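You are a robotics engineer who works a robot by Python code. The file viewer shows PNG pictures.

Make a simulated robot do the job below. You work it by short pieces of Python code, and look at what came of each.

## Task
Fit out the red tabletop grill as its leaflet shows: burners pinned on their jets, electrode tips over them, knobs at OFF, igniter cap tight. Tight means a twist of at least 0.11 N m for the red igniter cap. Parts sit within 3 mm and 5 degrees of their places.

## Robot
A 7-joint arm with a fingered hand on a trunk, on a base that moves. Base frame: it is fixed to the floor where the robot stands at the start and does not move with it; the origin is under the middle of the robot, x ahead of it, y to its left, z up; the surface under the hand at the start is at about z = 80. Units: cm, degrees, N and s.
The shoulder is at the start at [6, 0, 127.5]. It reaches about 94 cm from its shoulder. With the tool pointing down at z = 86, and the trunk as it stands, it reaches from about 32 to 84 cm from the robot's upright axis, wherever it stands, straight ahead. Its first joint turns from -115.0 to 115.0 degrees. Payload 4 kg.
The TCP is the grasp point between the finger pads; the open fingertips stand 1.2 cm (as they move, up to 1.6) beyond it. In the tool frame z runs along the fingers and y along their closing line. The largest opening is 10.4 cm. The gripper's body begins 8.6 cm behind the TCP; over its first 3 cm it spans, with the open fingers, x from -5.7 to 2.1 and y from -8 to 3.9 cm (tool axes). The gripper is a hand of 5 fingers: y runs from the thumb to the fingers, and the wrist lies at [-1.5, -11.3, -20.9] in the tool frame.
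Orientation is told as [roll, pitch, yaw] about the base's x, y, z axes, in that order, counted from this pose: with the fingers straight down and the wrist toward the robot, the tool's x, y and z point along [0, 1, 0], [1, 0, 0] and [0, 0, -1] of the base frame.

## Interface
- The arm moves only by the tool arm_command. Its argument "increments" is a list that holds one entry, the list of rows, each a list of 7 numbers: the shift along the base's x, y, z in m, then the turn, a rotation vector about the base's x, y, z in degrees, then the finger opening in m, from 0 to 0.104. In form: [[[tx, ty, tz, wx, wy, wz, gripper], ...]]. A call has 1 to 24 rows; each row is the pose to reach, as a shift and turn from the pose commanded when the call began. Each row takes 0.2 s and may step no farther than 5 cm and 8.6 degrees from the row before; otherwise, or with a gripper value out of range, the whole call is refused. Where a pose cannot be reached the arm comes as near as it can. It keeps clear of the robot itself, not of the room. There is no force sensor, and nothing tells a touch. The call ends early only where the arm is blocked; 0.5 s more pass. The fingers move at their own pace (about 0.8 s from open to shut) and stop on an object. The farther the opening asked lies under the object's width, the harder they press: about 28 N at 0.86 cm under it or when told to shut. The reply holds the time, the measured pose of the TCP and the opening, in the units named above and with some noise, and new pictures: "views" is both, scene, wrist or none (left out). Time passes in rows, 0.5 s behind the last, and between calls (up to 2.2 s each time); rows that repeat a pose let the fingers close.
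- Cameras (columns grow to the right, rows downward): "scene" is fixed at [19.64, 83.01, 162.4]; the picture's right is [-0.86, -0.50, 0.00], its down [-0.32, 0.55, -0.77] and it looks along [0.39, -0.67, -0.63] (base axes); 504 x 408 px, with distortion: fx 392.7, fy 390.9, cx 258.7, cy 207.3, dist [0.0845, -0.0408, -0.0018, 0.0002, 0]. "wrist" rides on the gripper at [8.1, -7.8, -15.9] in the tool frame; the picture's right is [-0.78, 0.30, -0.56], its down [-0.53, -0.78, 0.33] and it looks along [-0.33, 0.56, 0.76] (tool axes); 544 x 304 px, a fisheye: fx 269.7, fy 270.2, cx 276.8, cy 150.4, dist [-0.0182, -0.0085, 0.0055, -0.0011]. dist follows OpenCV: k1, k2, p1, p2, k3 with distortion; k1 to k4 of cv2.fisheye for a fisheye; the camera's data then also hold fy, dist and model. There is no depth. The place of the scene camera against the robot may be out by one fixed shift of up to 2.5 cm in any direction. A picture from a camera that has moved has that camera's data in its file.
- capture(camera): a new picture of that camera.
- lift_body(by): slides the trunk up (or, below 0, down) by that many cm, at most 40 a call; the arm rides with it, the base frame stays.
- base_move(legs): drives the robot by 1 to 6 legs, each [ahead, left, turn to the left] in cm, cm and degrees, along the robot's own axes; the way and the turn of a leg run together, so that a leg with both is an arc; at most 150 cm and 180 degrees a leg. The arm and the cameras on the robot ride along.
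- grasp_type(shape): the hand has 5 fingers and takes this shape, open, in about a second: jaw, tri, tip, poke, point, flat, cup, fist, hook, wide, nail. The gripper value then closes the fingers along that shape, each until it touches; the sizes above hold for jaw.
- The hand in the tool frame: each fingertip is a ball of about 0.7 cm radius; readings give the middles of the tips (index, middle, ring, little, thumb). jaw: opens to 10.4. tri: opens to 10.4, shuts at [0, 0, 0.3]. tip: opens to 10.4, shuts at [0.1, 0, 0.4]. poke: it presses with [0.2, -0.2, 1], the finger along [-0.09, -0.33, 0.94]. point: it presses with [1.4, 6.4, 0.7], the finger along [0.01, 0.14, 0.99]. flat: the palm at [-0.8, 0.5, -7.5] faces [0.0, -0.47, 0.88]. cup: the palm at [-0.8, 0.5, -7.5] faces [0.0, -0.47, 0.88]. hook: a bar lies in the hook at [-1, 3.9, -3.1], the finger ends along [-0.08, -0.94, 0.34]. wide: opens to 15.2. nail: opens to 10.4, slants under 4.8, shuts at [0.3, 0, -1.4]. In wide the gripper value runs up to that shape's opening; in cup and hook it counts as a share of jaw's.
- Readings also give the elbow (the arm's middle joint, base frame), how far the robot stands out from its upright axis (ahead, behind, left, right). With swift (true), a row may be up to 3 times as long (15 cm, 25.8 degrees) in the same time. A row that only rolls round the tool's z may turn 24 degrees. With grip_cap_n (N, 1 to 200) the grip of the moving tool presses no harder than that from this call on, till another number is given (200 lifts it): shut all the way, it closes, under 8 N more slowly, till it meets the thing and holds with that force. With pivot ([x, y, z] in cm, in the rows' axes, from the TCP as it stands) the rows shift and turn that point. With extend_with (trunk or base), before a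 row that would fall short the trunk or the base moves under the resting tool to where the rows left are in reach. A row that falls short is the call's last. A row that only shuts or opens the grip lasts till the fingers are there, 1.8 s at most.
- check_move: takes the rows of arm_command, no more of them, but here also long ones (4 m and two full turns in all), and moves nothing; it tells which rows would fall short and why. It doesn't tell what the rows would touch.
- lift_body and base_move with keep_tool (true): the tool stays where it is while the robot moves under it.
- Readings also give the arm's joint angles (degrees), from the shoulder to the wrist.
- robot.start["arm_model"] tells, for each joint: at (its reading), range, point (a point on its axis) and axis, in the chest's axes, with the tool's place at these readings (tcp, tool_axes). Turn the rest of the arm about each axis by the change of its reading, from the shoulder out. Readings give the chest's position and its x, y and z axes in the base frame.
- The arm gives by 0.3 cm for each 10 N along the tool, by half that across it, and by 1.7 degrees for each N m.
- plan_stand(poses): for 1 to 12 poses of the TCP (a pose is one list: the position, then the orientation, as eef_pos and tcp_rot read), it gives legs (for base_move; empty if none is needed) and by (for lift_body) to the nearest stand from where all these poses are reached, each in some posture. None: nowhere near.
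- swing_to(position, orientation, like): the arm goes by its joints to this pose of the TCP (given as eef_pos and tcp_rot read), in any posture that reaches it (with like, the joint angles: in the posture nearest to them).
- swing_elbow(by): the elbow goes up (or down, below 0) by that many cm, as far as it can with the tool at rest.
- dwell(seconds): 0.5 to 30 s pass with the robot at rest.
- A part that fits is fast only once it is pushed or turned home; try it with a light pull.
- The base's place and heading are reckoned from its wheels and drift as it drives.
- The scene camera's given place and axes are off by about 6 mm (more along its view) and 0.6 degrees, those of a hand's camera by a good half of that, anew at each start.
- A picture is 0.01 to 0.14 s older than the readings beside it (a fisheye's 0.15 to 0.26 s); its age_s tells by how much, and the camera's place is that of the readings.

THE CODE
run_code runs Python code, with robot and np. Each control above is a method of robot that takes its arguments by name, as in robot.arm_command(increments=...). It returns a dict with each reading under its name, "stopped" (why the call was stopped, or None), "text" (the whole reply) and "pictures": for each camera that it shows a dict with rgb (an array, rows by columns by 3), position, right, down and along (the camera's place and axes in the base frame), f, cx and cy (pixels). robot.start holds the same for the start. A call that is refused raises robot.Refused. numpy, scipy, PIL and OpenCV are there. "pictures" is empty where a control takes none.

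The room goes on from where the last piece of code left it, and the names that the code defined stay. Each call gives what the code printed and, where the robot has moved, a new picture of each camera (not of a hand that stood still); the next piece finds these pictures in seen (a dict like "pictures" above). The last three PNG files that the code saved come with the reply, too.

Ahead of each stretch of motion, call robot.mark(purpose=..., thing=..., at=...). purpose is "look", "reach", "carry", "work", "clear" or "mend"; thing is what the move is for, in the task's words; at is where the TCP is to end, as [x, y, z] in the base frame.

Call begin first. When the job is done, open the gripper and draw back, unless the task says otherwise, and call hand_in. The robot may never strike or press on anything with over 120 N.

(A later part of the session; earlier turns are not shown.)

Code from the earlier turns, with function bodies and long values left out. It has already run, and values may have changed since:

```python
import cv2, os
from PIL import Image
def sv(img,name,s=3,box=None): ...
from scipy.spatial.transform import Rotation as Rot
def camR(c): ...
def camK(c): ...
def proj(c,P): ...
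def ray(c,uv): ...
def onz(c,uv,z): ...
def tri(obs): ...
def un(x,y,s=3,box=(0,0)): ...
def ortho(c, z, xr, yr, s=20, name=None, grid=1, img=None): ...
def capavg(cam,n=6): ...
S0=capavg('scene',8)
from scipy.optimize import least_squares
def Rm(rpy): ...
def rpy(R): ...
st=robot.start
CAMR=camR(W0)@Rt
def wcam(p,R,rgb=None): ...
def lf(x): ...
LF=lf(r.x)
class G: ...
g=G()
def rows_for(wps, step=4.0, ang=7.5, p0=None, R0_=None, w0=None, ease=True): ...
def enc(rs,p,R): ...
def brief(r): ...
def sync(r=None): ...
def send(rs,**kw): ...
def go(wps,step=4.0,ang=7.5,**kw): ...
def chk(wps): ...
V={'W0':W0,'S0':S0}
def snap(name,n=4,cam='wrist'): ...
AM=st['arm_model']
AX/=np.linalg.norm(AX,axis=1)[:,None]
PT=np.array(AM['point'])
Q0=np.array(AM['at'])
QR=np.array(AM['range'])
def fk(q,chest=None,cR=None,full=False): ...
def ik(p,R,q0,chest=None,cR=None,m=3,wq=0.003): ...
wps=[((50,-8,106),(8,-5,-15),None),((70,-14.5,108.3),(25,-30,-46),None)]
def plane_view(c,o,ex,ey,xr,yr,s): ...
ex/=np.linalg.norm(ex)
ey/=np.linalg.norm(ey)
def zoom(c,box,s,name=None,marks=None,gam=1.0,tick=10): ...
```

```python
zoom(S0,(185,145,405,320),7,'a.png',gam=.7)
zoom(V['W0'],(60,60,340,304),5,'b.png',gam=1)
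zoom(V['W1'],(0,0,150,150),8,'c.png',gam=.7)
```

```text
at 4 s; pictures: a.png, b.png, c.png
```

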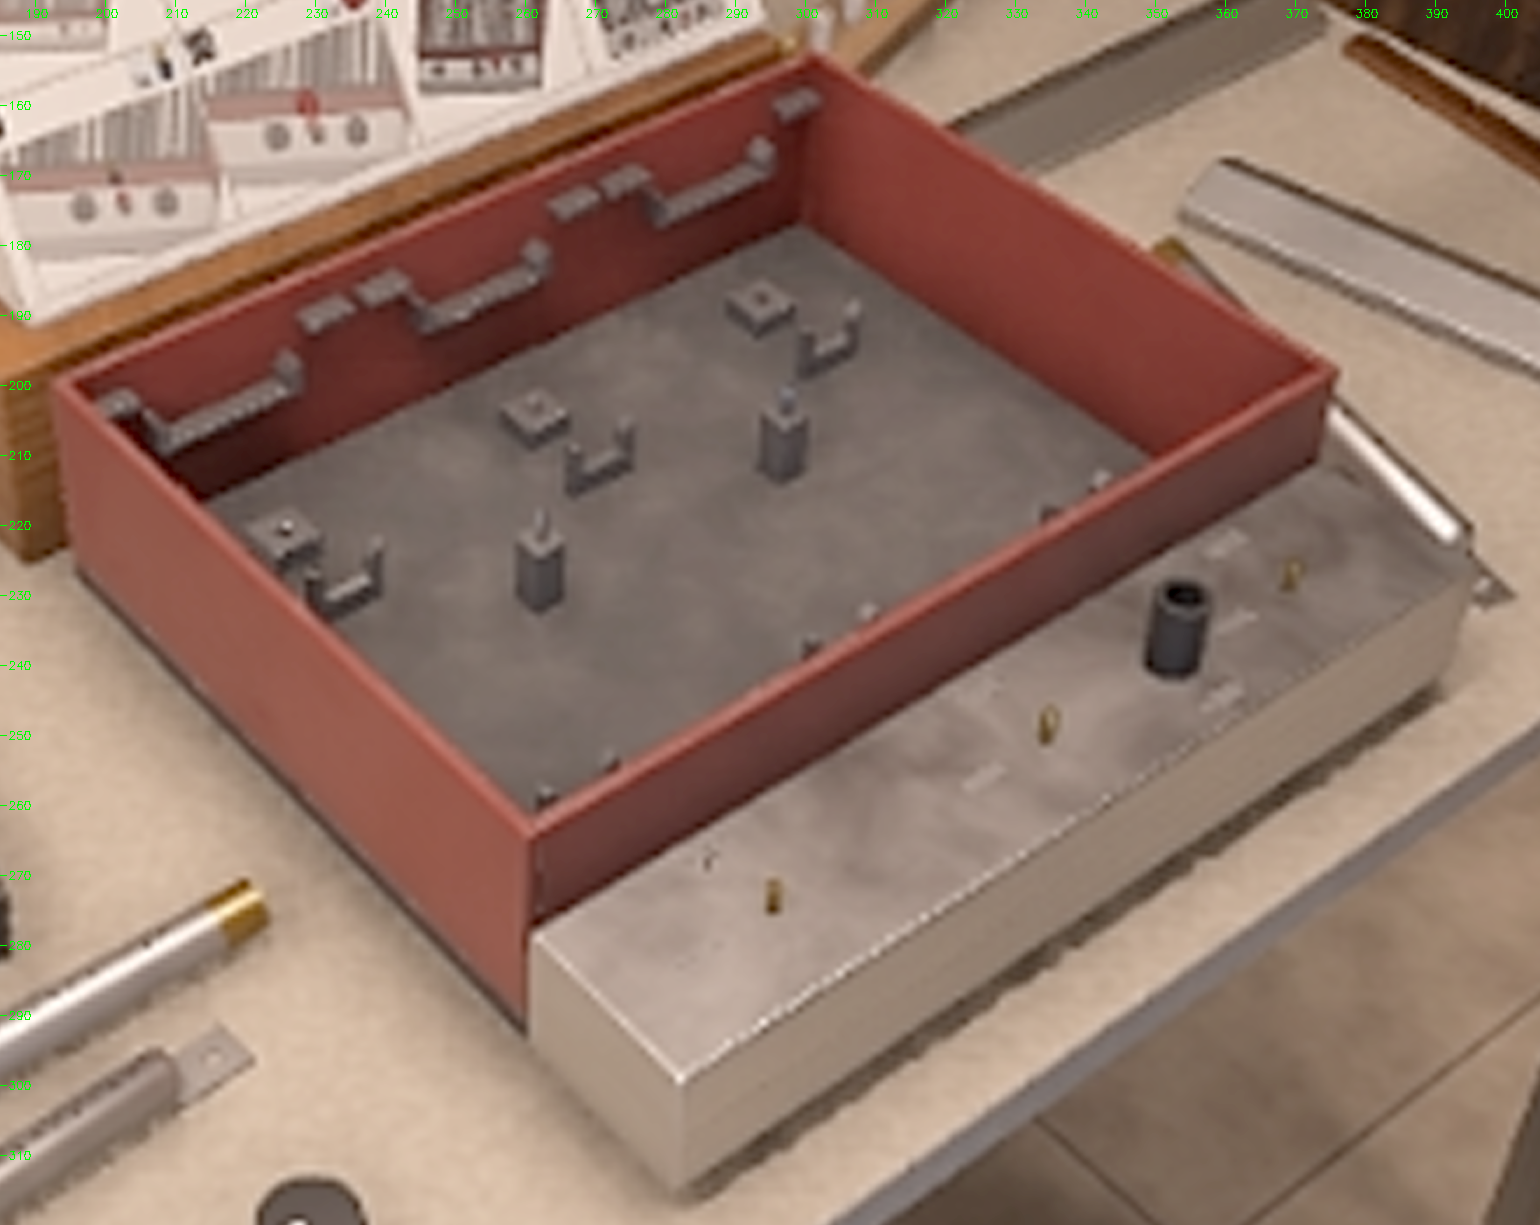

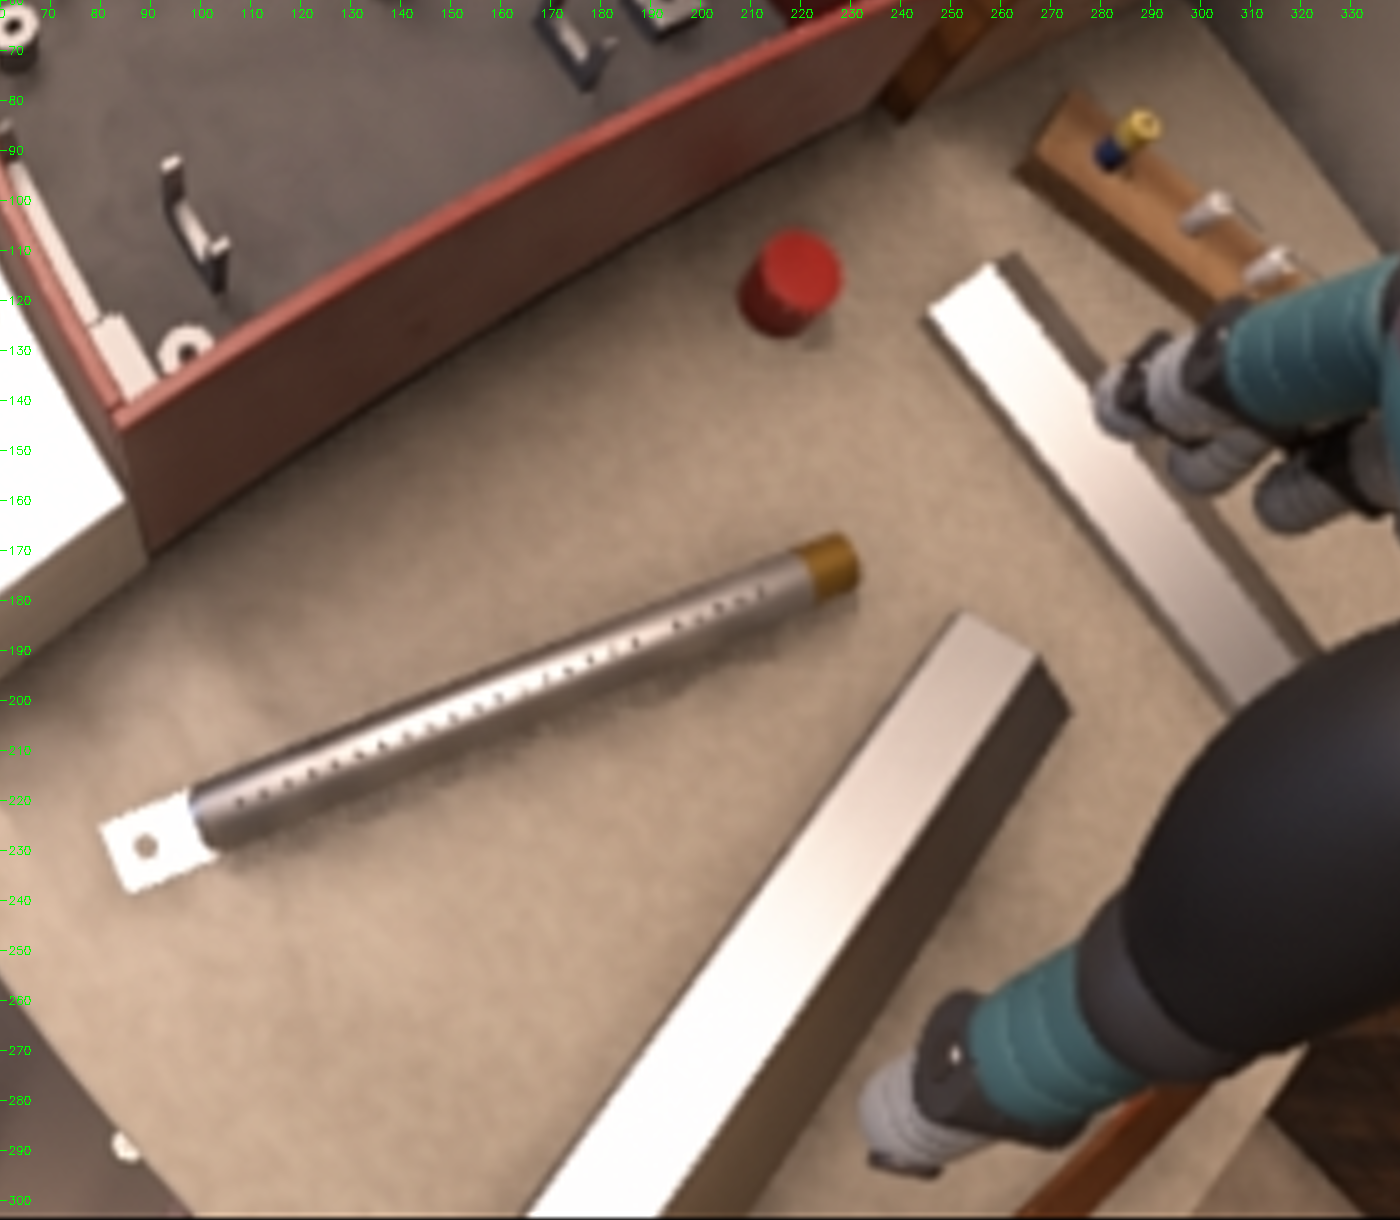

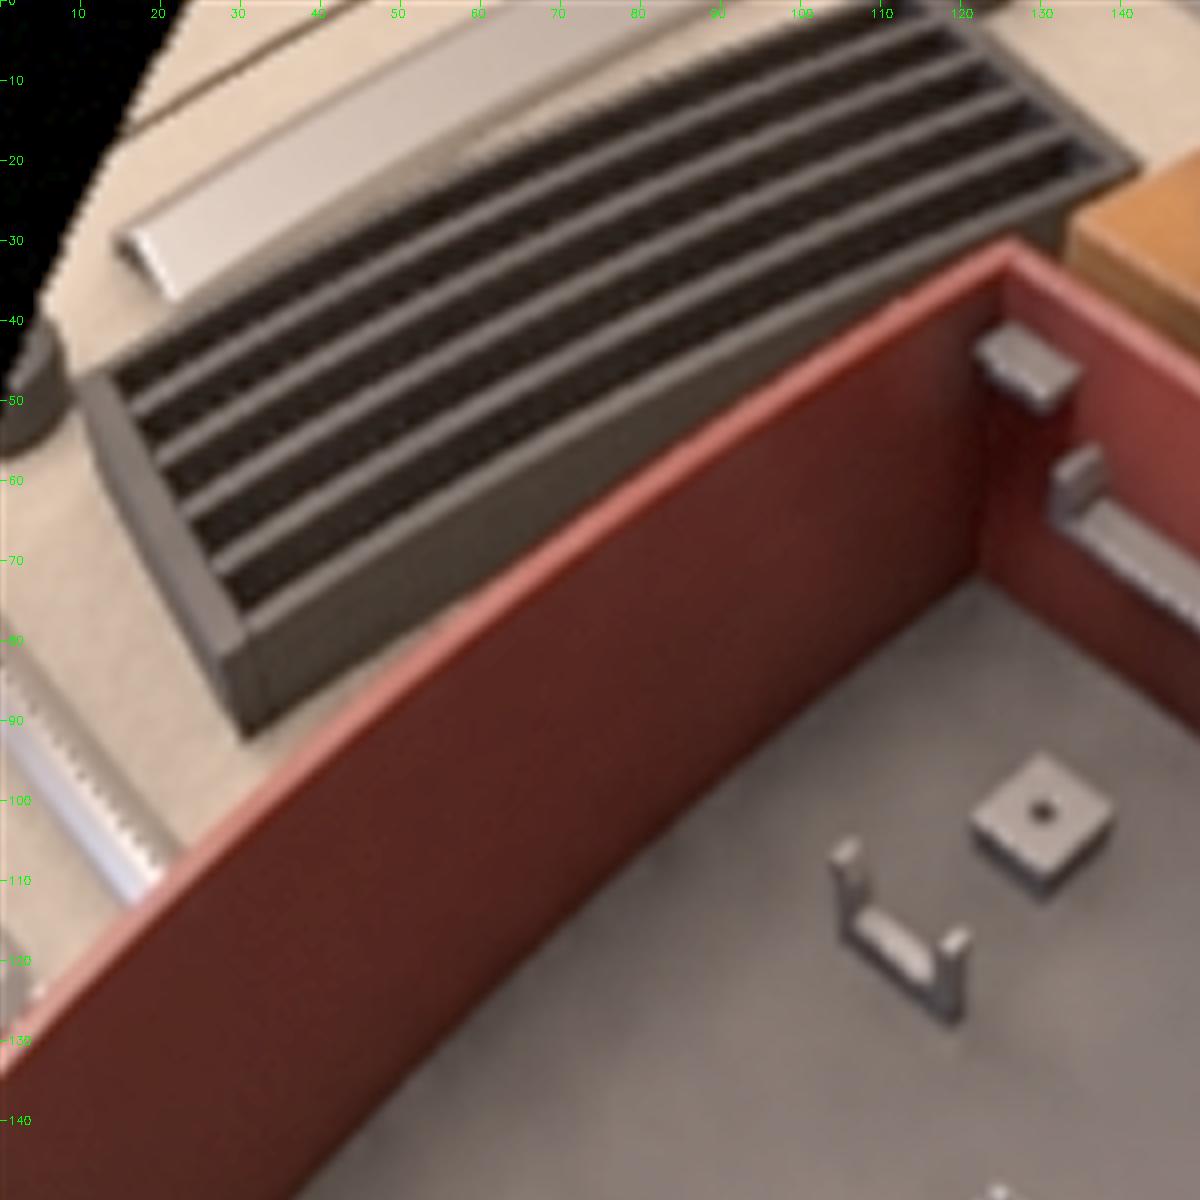

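```python
def Z(box,s): return lambda x,y:(box[0]+x/s,box[1]+y/s)
OBS=[]
def add(view,z,**kw):
    for k,v in kw.items():
        OBS[:]=[o for o in OBS if not(o[0]==view and o[1]==k)]
        OBS.append((view,k,np.array(z(*v[:2])),v[2] if len(v)>2 else 0.3))
add('W1',Z((0,150),8),sockL=(444,508,.15),sockM=(1053,1015,.15),fLl=(318,201),fLr=(430,318),fMl=(863,708),fMr=(1020,831))
add('W1',Z((90,20),6),padL=(243,489,.15),padM=(611,762,.15),padR=(1023,1043,.15),pegL=(210,775),pegR=(686,1126,.5),rLl=(95,520),rLr=(177,586),rMl=(478,815),rMr=(582,890),rRl=(928,1126),rRr=(1031,1192),rimBL=(218,58,.5),rimBR=(1458,925,.7),flBL=(195,313,.7),flBR=(1253,1055,.7),lfBL=(368,52,.7))
add('W0',Z((0,0),6),sockL=(255,97,.15),sockM=(376,391,.15),sockR=(585,783,.3),padM=(947,74,.15),padR=(1159,353,.15),pegR=(831,213,.5),fMl=(387,208),fMr=(421,280),fRl=(567,555),fRr=(623,654),rMl=(822,45),rMr=(866,104),rRl=(1030,331),rRr=(1091,410),rimBR=(1542,314,.5),rimFR=(507,875,.5),tube=(93,485),stemR=(205,768,.6),stemM=(52,338,.6),panBR=(513,960,.5))
add('W0',Z((60,60),5),b1hole=(146,846))
add('S0',Z((185,145),7),padL=(285,530,.4),padM=(535,408,.4),padR=(761,299,.4),pegL=(543,515,.5),pegR=(787,393,.5),rLr=(376,542,.5),rMl=(576,443,.5),rMr=(625,423,.5),rRl=(806,329,.5),rRr=(853,308,.5),rimBL=(52,384,.5),rimBR=(815,50,.5),rimFR=(1340,370,.5),rimFL=(530,836,.5),flBR=(803,224,.6),tube=(1186,598),stemL=(774,885,.5),stemM=(1049,712,.5),stemR=(1292,566,.5),panFL=(681,1081),panBL=(530,932,.6),b1hole=(1490,585,.6))
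add('S0',lambda x,y:un(x,y,8,(145,55)),lfTL=(62,290,.4),lfTR=(998,44,.4),lfBR=(1200,760,.7),lfBL=(358,1098,.5))
add('W2',lambda x,y:un(x,y,4),lfTL=(205,20,.6),lfTR=(1443,272,.6),lfBL=(62,982,.8),lfBR=(1303,1150,.8))
add('W1',un,lfTR=(1326,98,.6)); add('W0',un,lfBR=(815,158,.7))
add('W1',Z((0,0),8),grFR=(222,662,.7),grBR=(1143,165,.7),grFL=(72,388,.7))
add('S0',Z((40,190),6),grFR=(877,498,.6),grBR=(662,115,.6),grFL=(562,622,.6))
GP=dict(x=58.,y=0.,psi=-22.8,s=14.,padu=10.,padz=82.3,socku=-11.,sockv=-3.,sockz=83.,ru=6.5,fu=-8.,pw=1.6,pz=84.,pegu=1.,pegv=7.,pegz=86.,a=16.5,b=21.,rimz=90.7,ai=16.,bi=20.5,flz=81.,stemu=-21.,stemz=87.8,tubeu=-21.,tubev=-7.,tubez=90.,panu=-26.,panz=86.)
def gmodel(m):
    d={}
    for n,k in zip('LMR',(1,0,-1)):
        v=k*m['s']; d['pad'+n]=(m['padu'],v,m['padz']); d['sock'+n]=(m['socku'],v+m['sockv'],m['sockz']); d['stem'+n]=(m['stemu'],v,m['stemz'])
        for a,sg in(('l',1),('r',-1)):
            d['f'+n+a]=(m['fu'],v+sg*m['pw'],m['pz']); d['r'+n+a]=(m['ru'],v+sg*m['pw'],m['pz'])
    for n,k in(('L',1),('R',-1)):
        d['peg'+n]=(m['pegu'],k*m['pegv'],m['pegz']); d['rimB'+n]=(m['a'],k*m['b'],m['rimz']); d['rimF'+n]=(-m['a'],k*m['b'],m['rimz']); d['flB'+n]=(m['ai'],k*m['bi'],m['flz'])
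        d['panF'+n]=(m['panu'],k*m['b'],m['panz']); d['panB'+n]=(-m['a'],k*m['b'],m['panz'])
    d['tube']=(m['tubeu'],m['tubev'],m['tubez'])
    return d
def g2w(P,m=None):
    m=m or GP; P=np.asarray(P,float); a=np.radians(m['psi']); c,s=np.cos(a),np.sin(a)
    return np.stack([m['x']+c*P[...,0]-s*P[...,1],m['y']+s*P[...,0]+c*P[...,1],P[...,2]],-1)
def w2g(P,m=None):
    m=m or GP; P=np.asarray(P,float); a=np.radians(m['psi']); c,s=np.cos(a),np.sin(a); x=P[...,0]-m['x']; y=P[...,1]-m['y']
    return np.stack([c*x+s*y,-s*x+c*y,P[...,2]],-1)
def corr(c,d):
    # d: shift (camera axes, cm), rotation vector (camera axes, deg)
    R=camR(c); o=dict(c); o['position']=c['position']+R.T@d[:3]
    M=(R.T@Rot.from_rotvec(np.radians(d[3:6])).as_matrix()).T; o['right'],o['down'],o['along']=M; return o
CAL=dict(w=np.zeros(6),s=np.zeros(6)); FREE={}
def C(n):
    c=V[n] if isinstance(n,str) else n
    return corr(c,CAL['s'] if c['model']=='radial' else CAL['w'])
def ba(verbose=True):
    keys=list(GP); gm=gmodel(GP)
    fr=sorted({o[1] for o in OBS if o[1] not in gm}); fr=[f for f in fr if sum(o[1]==f for o in OBS)>1]
    for f in fr: FREE[f]=tri([(C(o[0]),o[2]) for o in OBS if o[1]==f])[0]
    views=sorted({o[0] for o in OBS}); wv=[v for v in views if v[0]=='W']
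    x0=np.r_[[GP[k] for k in keys],CAL['w'],CAL['s'],np.zeros(6*len(wv)),np.ravel([FREE[f] for f in fr])]; n=len(keys)
    use={v:[o for o in OBS if o[0]==v and(o[1] in gm or o[1] in fr)] for v in views}
    def f(x,raw=False):
        m=dict(zip(keys,x[:n])); P={k:g2w(v,m) for k,v in gmodel(m).items()}
        P.update({k:x[n+12+6*len(wv)+3*i:][:3] for i,k in enumerate(fr)})
        res=[];rw=[]
        for v in views:
            if v[0]=='W': c=corr(corr(V[v],x[n:n+6]),x[n+12+6*wv.index(v):][:6])
            else: c=corr(V[v],x[n+6:n+12])
            e=proj(c,np.array([P[o[1]] for o in use[v]]))-np.array([o[2] for o in use[v]])
            res.append((e/np.array([o[3] for o in use[v]])[:,None]).ravel()); rw+= [(v,o[1],a.round(1)) for o,a in zip(use[v],e)]
        if raw: return rw
        res+=[x[n:n+6]/[.25,.25,.25,.3,.3,.3],x[n+6:n+12]/[1.5,1.5,1.5,.5,.5,.5],x[n+12:n+12+6*len(wv)]/np.tile([.03]*3+[.05]*3,len(wv)),(x[:n]-x0[:n])/20]
        return np.concatenate(res)
    r=least_squares(f,x0,loss='soft_l1',f_scale=2)
    sd=np.sqrt(np.diag(np.linalg.inv(r.jac.T@r.jac)))
    GP.update(dict(zip(keys,r.x[:n]))); CAL['w']=r.x[n:n+6]; CAL['s']=r.x[n+6:n+12]
    for i,k in enumerate(fr): FREE[k]=r.x[n+12+6*len(wv)+3*i:][:3]
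    if verbose:
        print(' '.join('%s=%.2f(%.2f)'%(k,GP[k],s) for k,s in zip(keys,sd)))
        print('wrist',CAL['w'].round(2),sd[n:n+6].round(2),'scene',CAL['s'].round(2),sd[n+6:n+12].round(2),'rms',np.sqrt(np.mean(r.fun**2)))
        print({v:r.x[n+12+6*i:][:6].round(2).tolist() for i,v in enumerate(wv)})
        print({k:FREE[k].round(2).tolist() for k in fr}); print([a for a in f(r.x,True) if np.abs(a[2]).max()>.8])
np.set_printoptions(suppress=True,precision=3,linewidth=160)
ba()
```

```text
x=56.40(0.20) y=0.65(0.23) psi=-21.76(0.14) s=13.96(0.05) padu=10.70(0.08) padz=83.85(0.32) socku=-11.97(0.08) sockv=-3.63(0.03) sockz=84.19(0.32) ru=6.06(0.07) fu=-9.66(0.07) pw=1.65(0.01) pz=85.48(0.31) pegu=1.54(0.08) pegv=7.01(0.05) pegz=87.51(0.32) a=16.09(0.07) b=21.51(0.09) rimz=92.44(0.30) ai=15.52(0.39) bi=20.92(0.31) flz=82.78(0.60) stemu=-20.62(0.11) stemz=88.85(0.31) tubeu=-20.68(0.10) tubev=-7.00(0.08) tubez=91.00(0.30) panu=-24.33(0.15) panz=87.48(0.34)
wrist [ 0.15  0.29 -0.26  0.51 -0.24  0.  ] [0.19 0.22 0.24 0.11 0.14 0.12] scene [ 1.88  0.11 -1.04  0.13  0.09 -0.31] [0.44 0.43 0.51 0.18 0.18 0.16] rms 0.5900795549650913
{'W0': [0.0, -0.0, -0.02, 0.0, 0.0, 0.02], 'W1': [0.01, -0.0, 0.02, 0.01, 0.01, 0.01], 'W2': [-0.01, 0.01, -0.0, -0.0, -0.02, -0.03]}
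{'b1hole': [26.16, -17.5, 80.56], 'grBR': [95.16, 16.87, 83.7], 'grFL': [75.77, 43.97, 83.45], 'grFR': [68.94, 32.03, 83.44], 'lfBL': [83.48, 11.07, 91.33], 'lfBR': [67.0, -27.62, 91.54], 'lfTL': [97.11, 5.26, 117.76], 'lfTR': [81.21, -33.76, 117.76]}
[('S0', 'b1hole', array([-1. , -0.3])), ('W0', 'rimFR', array([-1.1,  0. ])), ('W0', 'panBR', array([ 1.2, -0.4])), ('W1', 'lfBL', array([ 0.6, -1. ])), ('W2', 'lfBL', array([0. , 1.9]))]
at 4 s; pictures: none, as the robot has not moved
```

```python
def gz(v,uv,z): return w2g(onz(C(v),uv,z))
def gplane(v,uv,ax,val):
    c=C(v); o=w2g(c['position']); d=w2g(c['position']+ray(c,uv))-o; return o+d*(val-o[ax])/d[ax]
zb=Z((90,20),6); za=Z((0,150),8); z0=Z((0,0),6)
print('tri grate ledge back R1', [w2g(tri([(C('W1'),zb(*a)),(C('W0'),z0(*b))])[0]).round(2) for a,b in [((979,700),(1210,40)),((1007,668),(1238,30)),((1074,722),(1278,78)),((1050,753),(1250,88))]])
for nm,pts in [('L1',[(194,143),(221,121),(272,155),(245,180)]),('L2',[(461,338),(490,310),(551,355),(522,380)]),('M1',[(548,398),(578,370),(641,418),(612,445)]),('M2',[(882,635),(910,602),(976,655),(950,685)]),('R1',[(979,700),(1007,668),(1074,722),(1050,753)]),('R2',[(1312,935),(1335,902),(1399,950),(1378,982)])]:
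    z=np.mean([gplane('W1',zb(*p),0,15.6)[2] for p in pts[1:3]]); print(nm,round(z,2),[gz('W1',zb(*p),90.8)[:2].round(2).tolist() for p in pts])
for pts in [[(232,582),(283,532),(372,632),(328,688)],[(365,722),(408,665),(517,772),(474,832)]]: print([gz('W1',za(*p),90.8)[:2].round(2).tolist() for p in pts])
print('back tent ledge',[gplane('W1',zb(*p),0,15.6).round(2) for p in [(650,510),(828,640),(645,472),(860,622)]])
for z in(87.5,88,88.5): print(z,[gz('W1',za(*p),z)[:2].round(2).tolist() for p in [(586,908),(625,855),(940,1103),(900,1158)]],[gz('W1',zb(*p),z)[:2].round(2).tolist() for p in [(628,535),(812,668)]])
print('jet',gz('W1',za(812,968),84.8),gz('W1',za(243,441),84.8))
zc=Z((60,60),5)
for p,z in [((146,846),80.7),((100,827),80.7),((132,893),80.7),((188,792),80.7),((218,853),80.7),((828,536),81.5),((852,592),81.5),((791,551),81.5),((815,603),81.5),((192,795),81.5),((216,849),81.5)]: print(p,onz(C('W0'),zc(*p),z))
zoom(V['W0'],(70,155,245,250),9,'a.png')
zoom(S0,(110,260,235,370),11,'b.png')
```

```text
tri grate ledge back R1 [array([14.29, -7.33, 90.8 ]), array([15.3 , -7.45, 91.17]), array([15.34, -9.72, 91.01]), array([14.3 , -9.63, 90.72])]
L1 90.93 [[14.42, 20.55], [15.69, 20.72], [15.73, 18.49], [14.39, 18.26]]
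L2 90.77 [[14.21, 9.62], [15.61, 9.73], [15.54, 7.47], [14.24, 7.48]]
M1 90.79 [[14.25, 6.58], [15.65, 6.6], [15.53, 4.35], [14.19, 4.37]]
M2 90.75 [[14.17, -4.33], [15.65, -4.4], [15.46, -6.62], [14.1, -6.49]]
R1 90.81 [[14.25, -7.33], [15.71, -7.49], [15.51, -9.74], [14.16, -9.61]]
R2 90.78 [[14.18, -18.14], [15.62, -18.43], [15.54, -20.73], [14.15, -20.44]]
[[-15.45, 9.72], [-14.27, 9.5], [-14.35, 7.36], [-15.49, 7.43]]
[[-15.45, 6.65], [-14.31, 6.59], [-14.35, 4.29], [-15.51, 4.33]]
back tent ledge [array([15.6 ,  3.14, 87.81]), array([15.6 , -3.07, 87.63]), array([15.6 ,  3.69, 89.02]), array([15.6 , -3.56, 89.04])]
87.5 [[-15.48, 3.19], [-14.35, 3.12], [-14.37, -3.02], [-15.52, -2.92]] [[14.68, 3.19], [14.58, -3.18]]
88 [[-15.44, 3.06], [-14.33, 3.0], [-14.35, -3.05], [-15.48, -2.96]] [[14.28, 3.06], [14.19, -3.21]]
88.5 [[-15.4, 2.93], [-14.3, 2.87], [-14.33, -3.09], [-15.44, -3.0]] [[13.89, 2.93], [13.8, -3.25]]
jet [-13.915   0.119  84.8  ] [-13.925  14.127  84.8  ]
(146, 846) [ 26.18  -17.536  80.7  ]
(100, 827) [ 25.855 -16.015  80.7  ]
(132, 893) [ 24.708 -17.795  80.7  ]
(188, 792) [ 28.32  -17.916  80.7  ]
(218, 853) [ 27.24  -19.583  80.7  ]
(828, 536) [ 46.958 -32.281  81.5  ]
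(852, 592) [ 45.601 -33.927  81.5  ]
(791, 551) [ 45.698 -31.331  81.5  ]
(815, 603) [ 44.499 -32.892  81.5  ]
(192, 795) [ 28.265 -18.153  81.5  ]
(216, 849) [ 27.283 -19.533  81.5  ]
at 4 s; pictures: a.png, b.png
```

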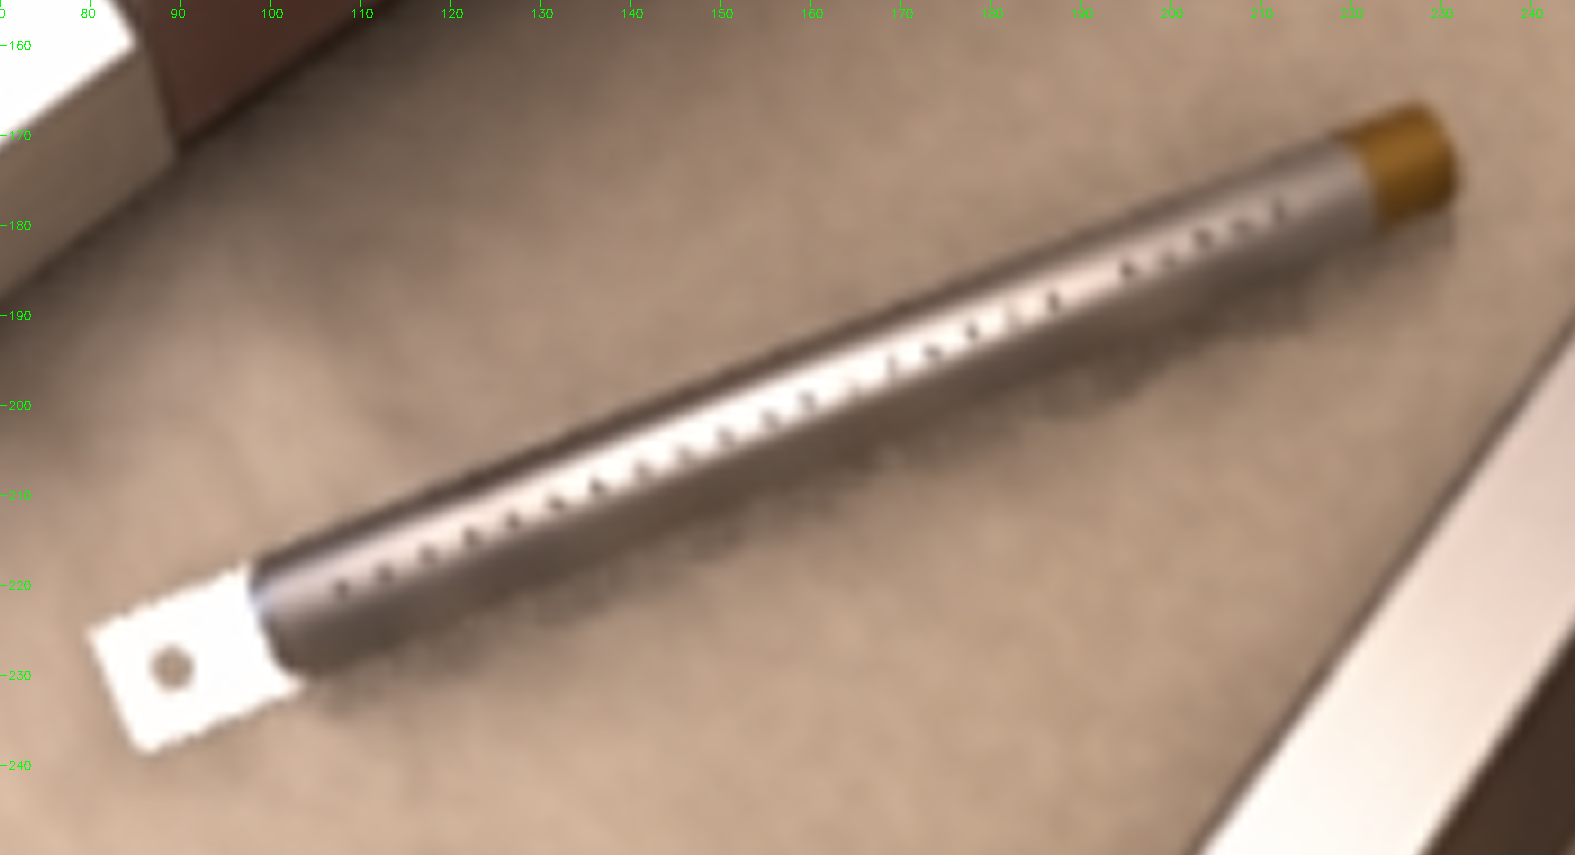

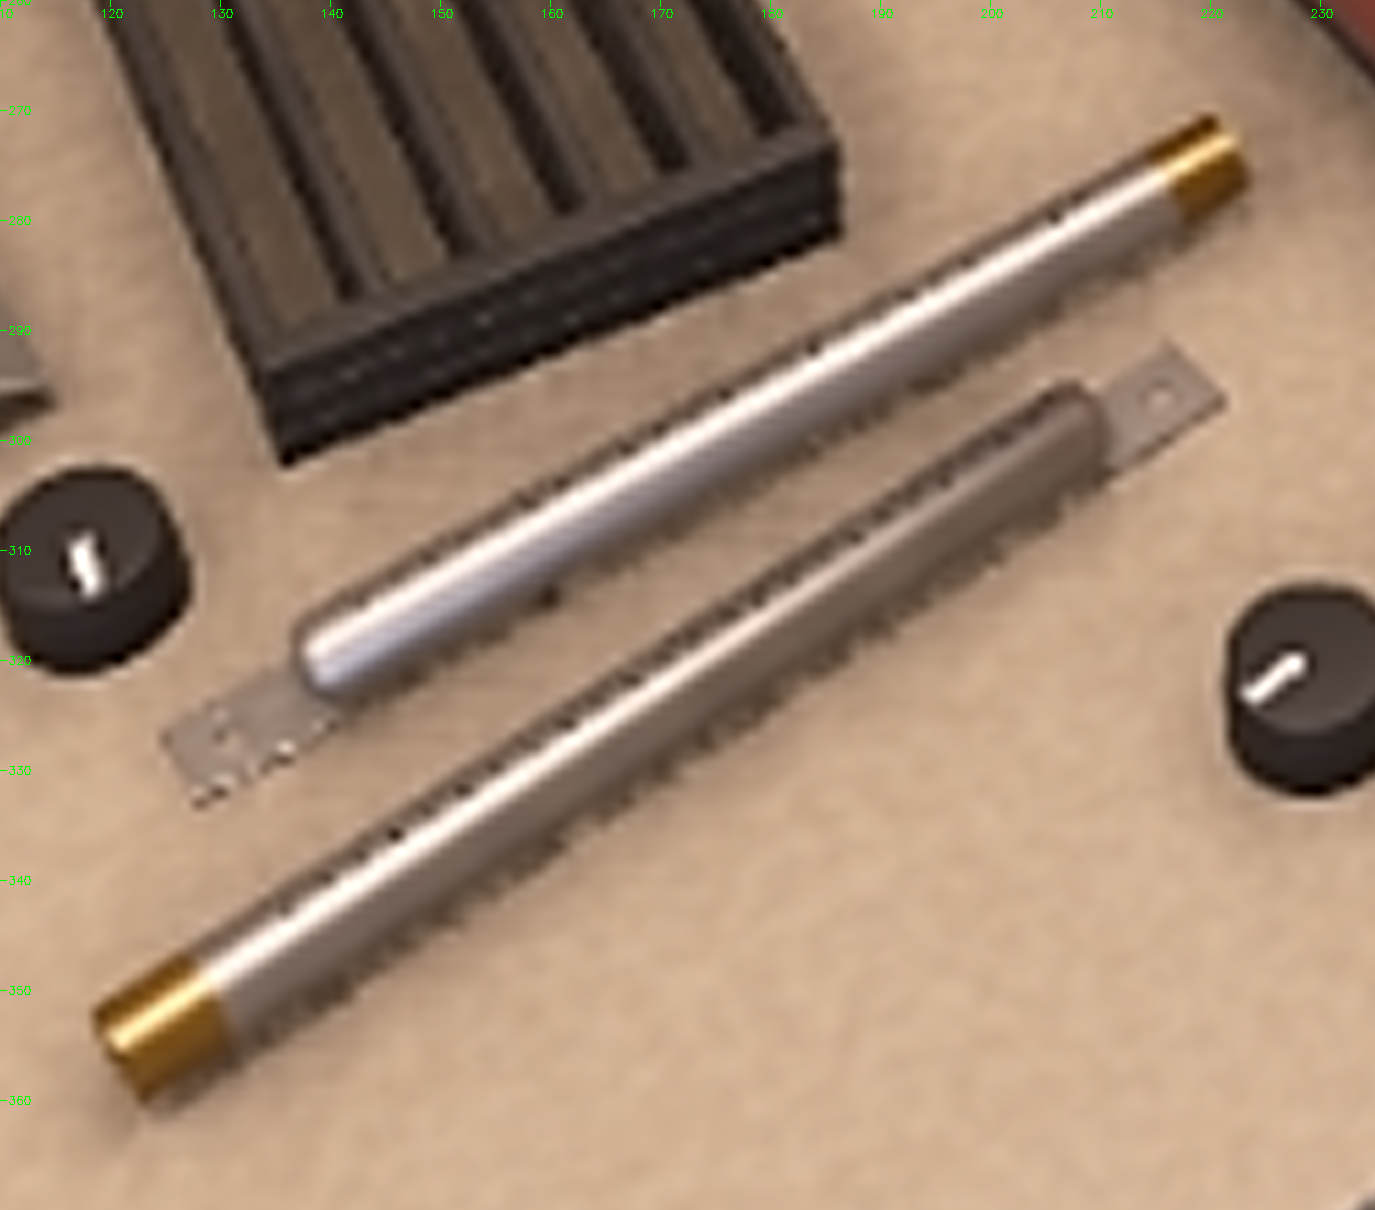

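```python
PSI=GP['psi']
b1h=np.array([26.18,-17.54]); b1e=np.array([46.28,-33.1]); d1=(b1e-b1h)/np.linalg.norm(b1e-b1h); c1=b1h+d1*12.8; h1=np.degrees(np.arctan2(d1[1],d1[0])); print(c1,h1)
def yawpath(p0,y0,p1,y1,n=None):
    n=n or int(np.ceil(abs(y1-y0)/40)); return [(np.array(p0)+(np.array(p1)-np.array(p0))*t,(0,0,y0+(y1-y0)*t)) for t in np.arange(1,n+1)/n]
pk=np.r_[c1,81.9]; up=np.r_[c1,98]
for y0,y1,v in[(h1-90,PSI+90,-14),(h1+90,PSI-90,0)]:
    pl=g2w([-.4,v,85.2]); pu=g2w([-.4,v,99])
    w=[((50,-25,103),(0,0,(y0-46)/2)),(up,(0,0,y0)),(pk,None),(up,None)]+yawpath(up,y0,pu,y1)+[(pl,None)]
    chk(w)
    q=g.last['joint angles']; 
    for p,R,_ in rows_for(w,8,15,w0=5)[::1]:
        q,e=ik(p,R,q)
        if e>.1: print('  ',p.round(0),rpy(R).round(0),q.round(0),round(e,2))
    print(q.round(0))
```

```text
[ 36.302 -25.375] -37.74450559882735
every row is in reach
fingertips at the last pose, as now bent (base frame): [[52.5, -6.6, 84.9], [54.1, -7.1, 84.8], [55.7, -7.7, 85.2], [57.0, -8.5, 87.1], [48.7, -17.7, 84.9]]
[  47.   77.   25.   82. -161.  -35.   57.]
every row is in reach
fingertips at the last pose, as now bent (base frame): [[54.5, -4.8, 84.9], [52.9, -4.3, 84.8], [51.3, -3.6, 85.2], [50.0, -2.9, 87.1], [58.3, 6.3, 84.9]]
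[  20.  100.   66.   68. -102.   99.  163.]
at 4 s; pictures: scene, wrist
```

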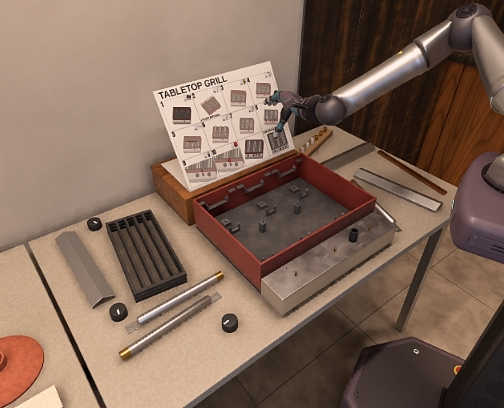

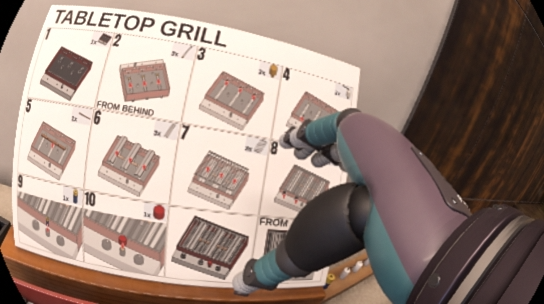

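```python
robot.mark(purpose='reach',thing='first burner',at=[36.3,-25.4,81.9])
r=robot.grasp_type(shape='tri'); g.last=r; print(r['text']); g.w=10.4
go([((54,-27,103),(0,0,-87),7)]); snap('W3'); print(g.last['fingertips'])
go([(np.r_[c1,89],(0,0,h1-90),5)]); snap('W4'); print(g.last['text'])
sv(V['W3']['rgb'],'a.png',3); sv(V['W4']['rgb'],'b.png',3)
```

```text
time_s: 4.8
eef_pos: [70.18, -14.59, 108.15]
tcp_rot: [24.7, -29.8, -45.8]
width: 10.24
shape: tri
fingertips: [[0.84, 5.79, 0.29], [-0.86, 5.89, 0.41], [-2.5, -0.75, -5.32], [-3.7, -0.91, -5.68], [-0.02, -5.87, 0.26]]
joint angles: [53.3, 75.4, 60.6, 99.7, -163.6, 58.8, 137.5]
elbow: [26.42, -27.05, 136.66]
trunk travel left (down, up): [-85.5, 13.5]
robot x, y, heading: [-0.19, 0.06, 0.3]
stands out: [75.5, 27.6, 27.6, 35.6]
chest position: [0.11, 0.07, 127.62]
chest axes: [[1.0, 0.0, -0.0016], [0.0, 1.0, 0.0004], [0.0016, -0.0004, 1.0]]
t 7.7 pos [53.96, -27.03, 102.98] rot [-0.1, 0.0, -86.8] w 7.01 | cmd [ 54. -27. 103.] [  0.   0. -87.] | q [59.5, 70.9, 64.0, 92.4, -104.8, 81.5, 121.2] 
[[0.79, 4.17, 0.34], [-0.91, 4.2, 0.35], [-2.45, -0.67, -5.49], [-3.67, -0.92, -6.17], [0.02, -4.35, 0.26]]
t 9.5 pos [36.44, -25.4, 89.14] rot [-0.1, -0.1, -127.8] w 5.01 | cmd [ 36.3  -25.38  89.  ] [   0.     0.  -127.7] | q [67.5, 84.8, 54.1, 104.4, -103.4, 90.1, 167.4] 
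time_s: 9.5
eef_pos: [36.44, -25.4, 89.14]
tcp_rot: [-0.1, -0.1, -127.8]
width: 5.01
shape: tri
fingertips: [[0.91, 3.28, 0.41], [-0.92, 3.15, 0.43], [-2.49, -0.65, -5.61], [-3.67, -0.92, -6.17], [0.04, -3.24, 0.24]]
joint angles: [67.5, 84.8, 54.1, 104.4, -103.4, 90.1, 167.4]
elbow: [19.32, -31.93, 130.75]
joints allow a turn about the tool's z of: [20.0, -90.0]
trunk travel left (down, up): [-85.5, 13.5]
robot x, y, heading: [-0.19, 0.06, 0.3]
stands out: [48.7, 27.6, 27.6, 40.2]
chest position: [0.09, -0.06, 127.35]
chest axes: [[1.0, 0.0, -0.0012], [0.0, 1.0, 0.0007], [0.0012, -0.0007, 1.0]]
at 10 s; pictures: scene, wrist, a.png, b.png
```

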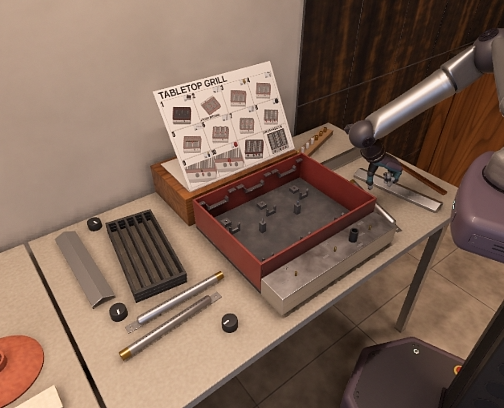

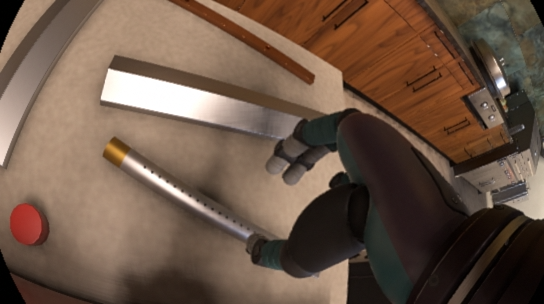

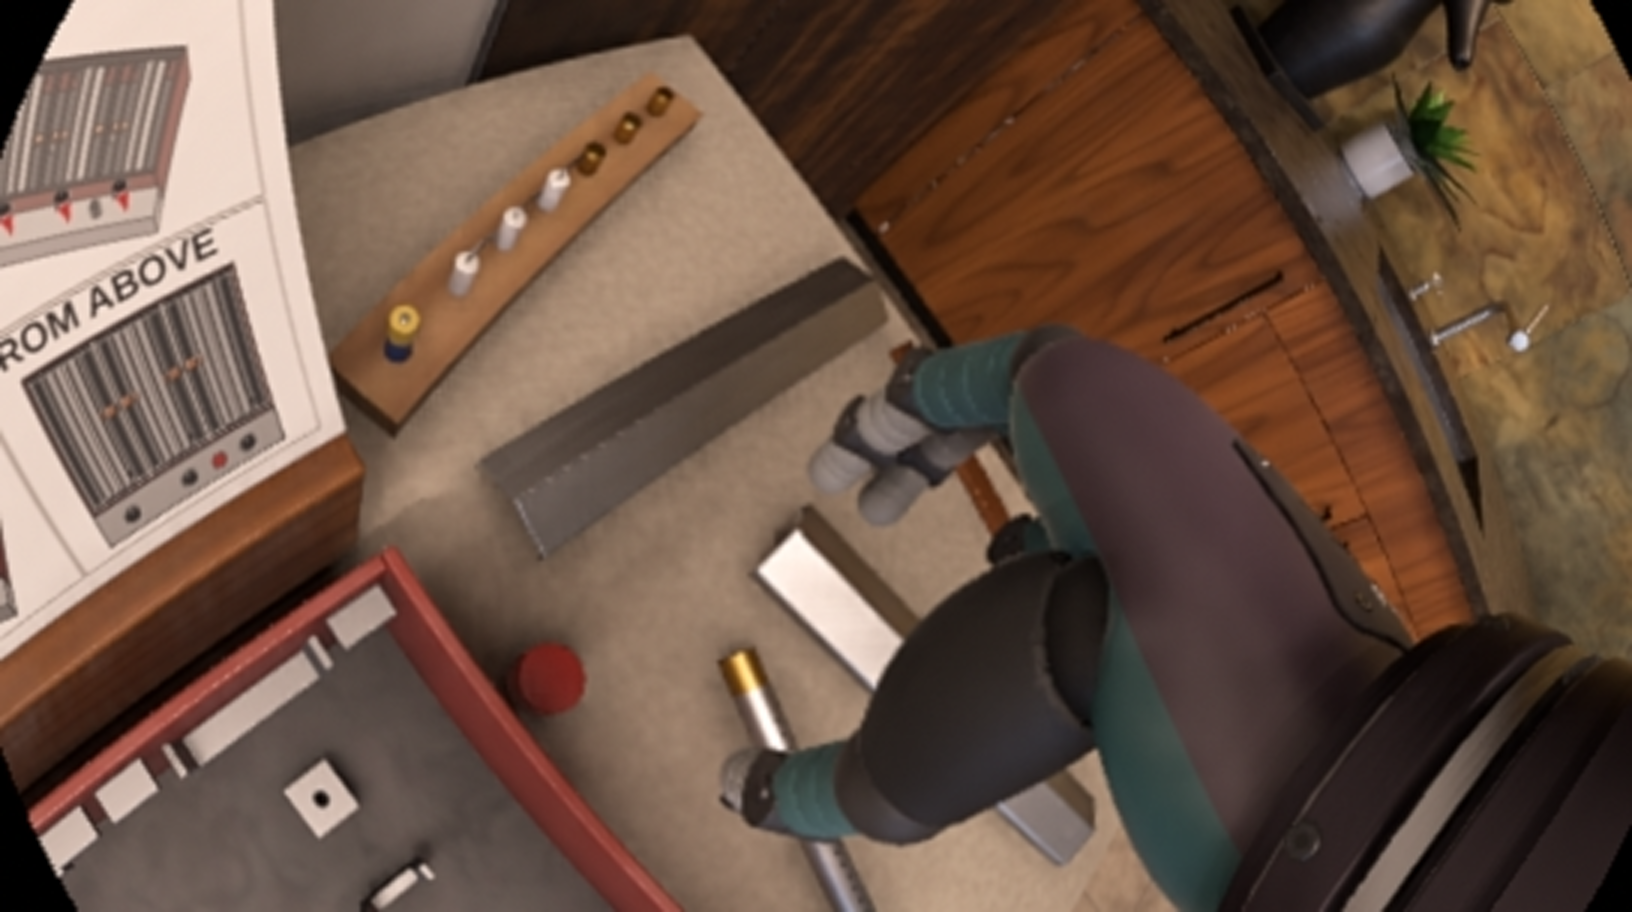

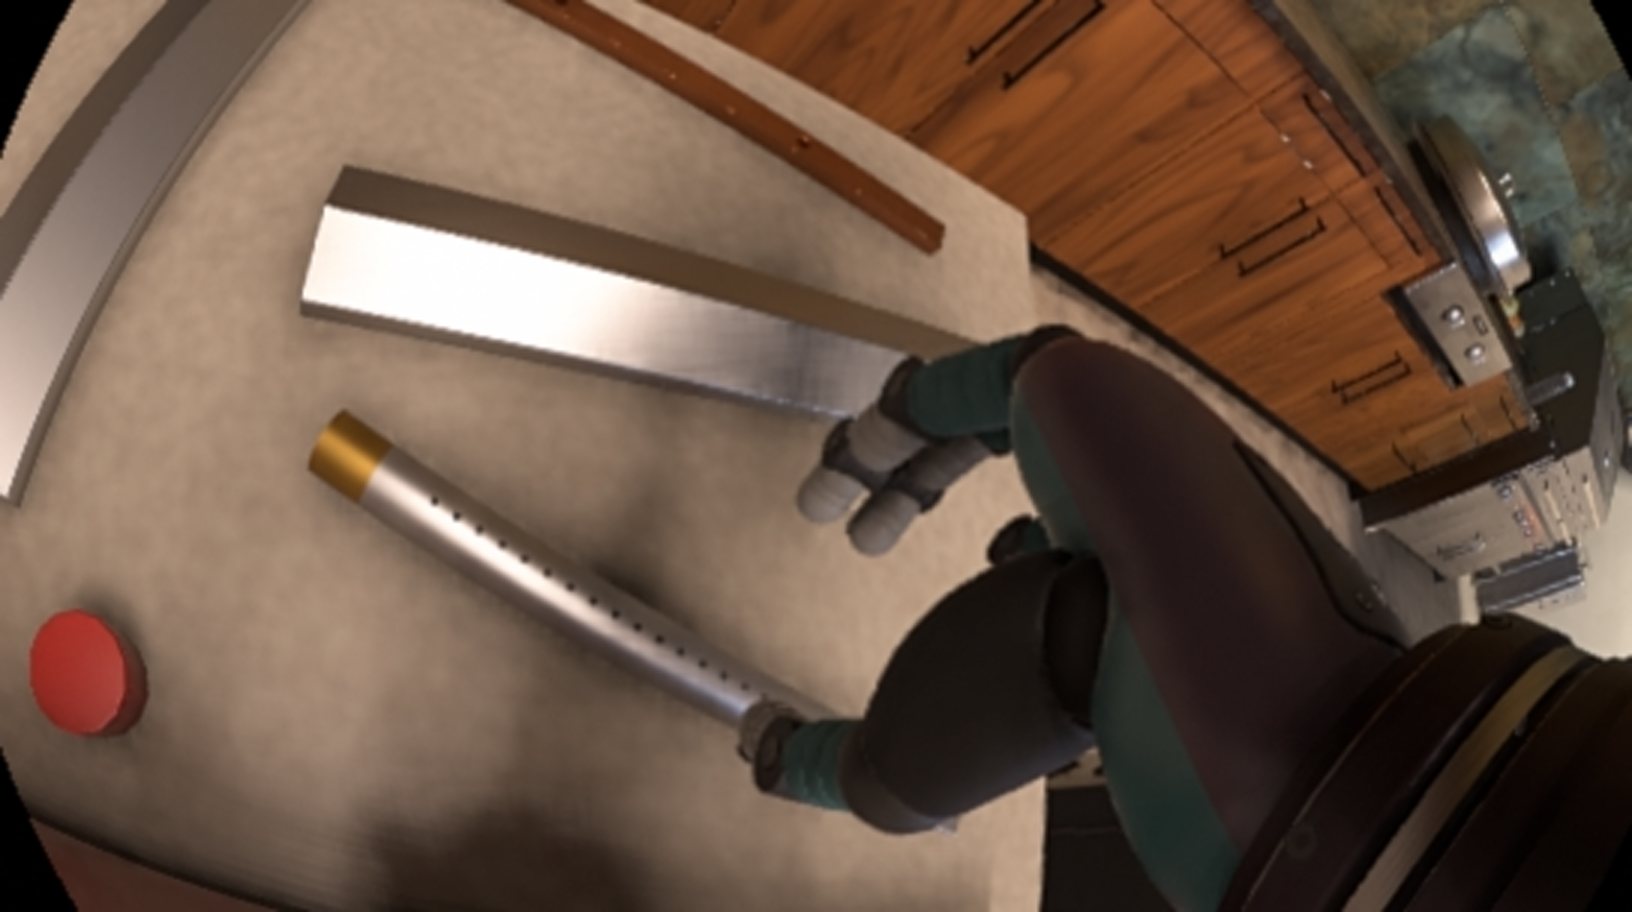

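```python
for k in ['W0','W1','W2','W3','W4']:
    c=V[k]; p,R=c['cmd']; Rc=camR(c).T@CAMR
    print(k,Rc.T@(c['position']-p), Rot.from_matrix(Rc@R.T).as_rotvec(degrees=True), 'from reading',Rc.T@(c['position']-c['rd']['eef_pos']), 'fk',Rc.T@(c['position']-fk(c['rd']['joint angles'],[0,0,127.52],np.array(c['rd']['chest axes']).T)[0]))
zoom(V['W3'],(0,120,300,304),5.4,'a.png',gam=.8)
zoom(V['W3'],(100,5,310,190),7,'b.png',gam=.8)
c=V['W4']; p,R=c['cmd']
zoom(V['W4'],(90,45,340,280),6,'c.png',gam=.7,marks=[proj(C('W4'),p+R@np.array(t)) for t in c['rd']['fingertips']]+[proj(C('W4'),np.linspace(np.r_[b1h,82.5],np.r_[b1e,82.5],20))])
```

```text
W0 [  8.27  -7.76 -15.91] [0. 0. 0.] from reading [  8.29  -7.79 -15.97] fk [  8.219  -7.766 -15.87 ]
W1 [  8.433  -7.6   -15.995] [-0.097 -0.012 -0.025] from reading [  8.159  -7.883 -15.997] fk [  8.193  -7.665 -15.985]
W2 [  8.198  -7.724 -15.891] [-0.004  0.276  0.082] from reading [  8.141  -7.875 -15.924] fk [  8.173  -7.682 -15.855]
W3 [  8.145  -8.018 -15.779] [-0.126  0.077  0.237] from reading [  8.186  -8.046 -15.799] fk [  8.374  -7.898 -15.706]
W4 [  8.006  -7.892 -16.014] [-0.076  0.268 -0.078] from reading [  7.882  -7.827 -15.873] fk [  8.218  -7.824 -15.816]
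at 10 s; pictures: a.png, b.png, c.png
```

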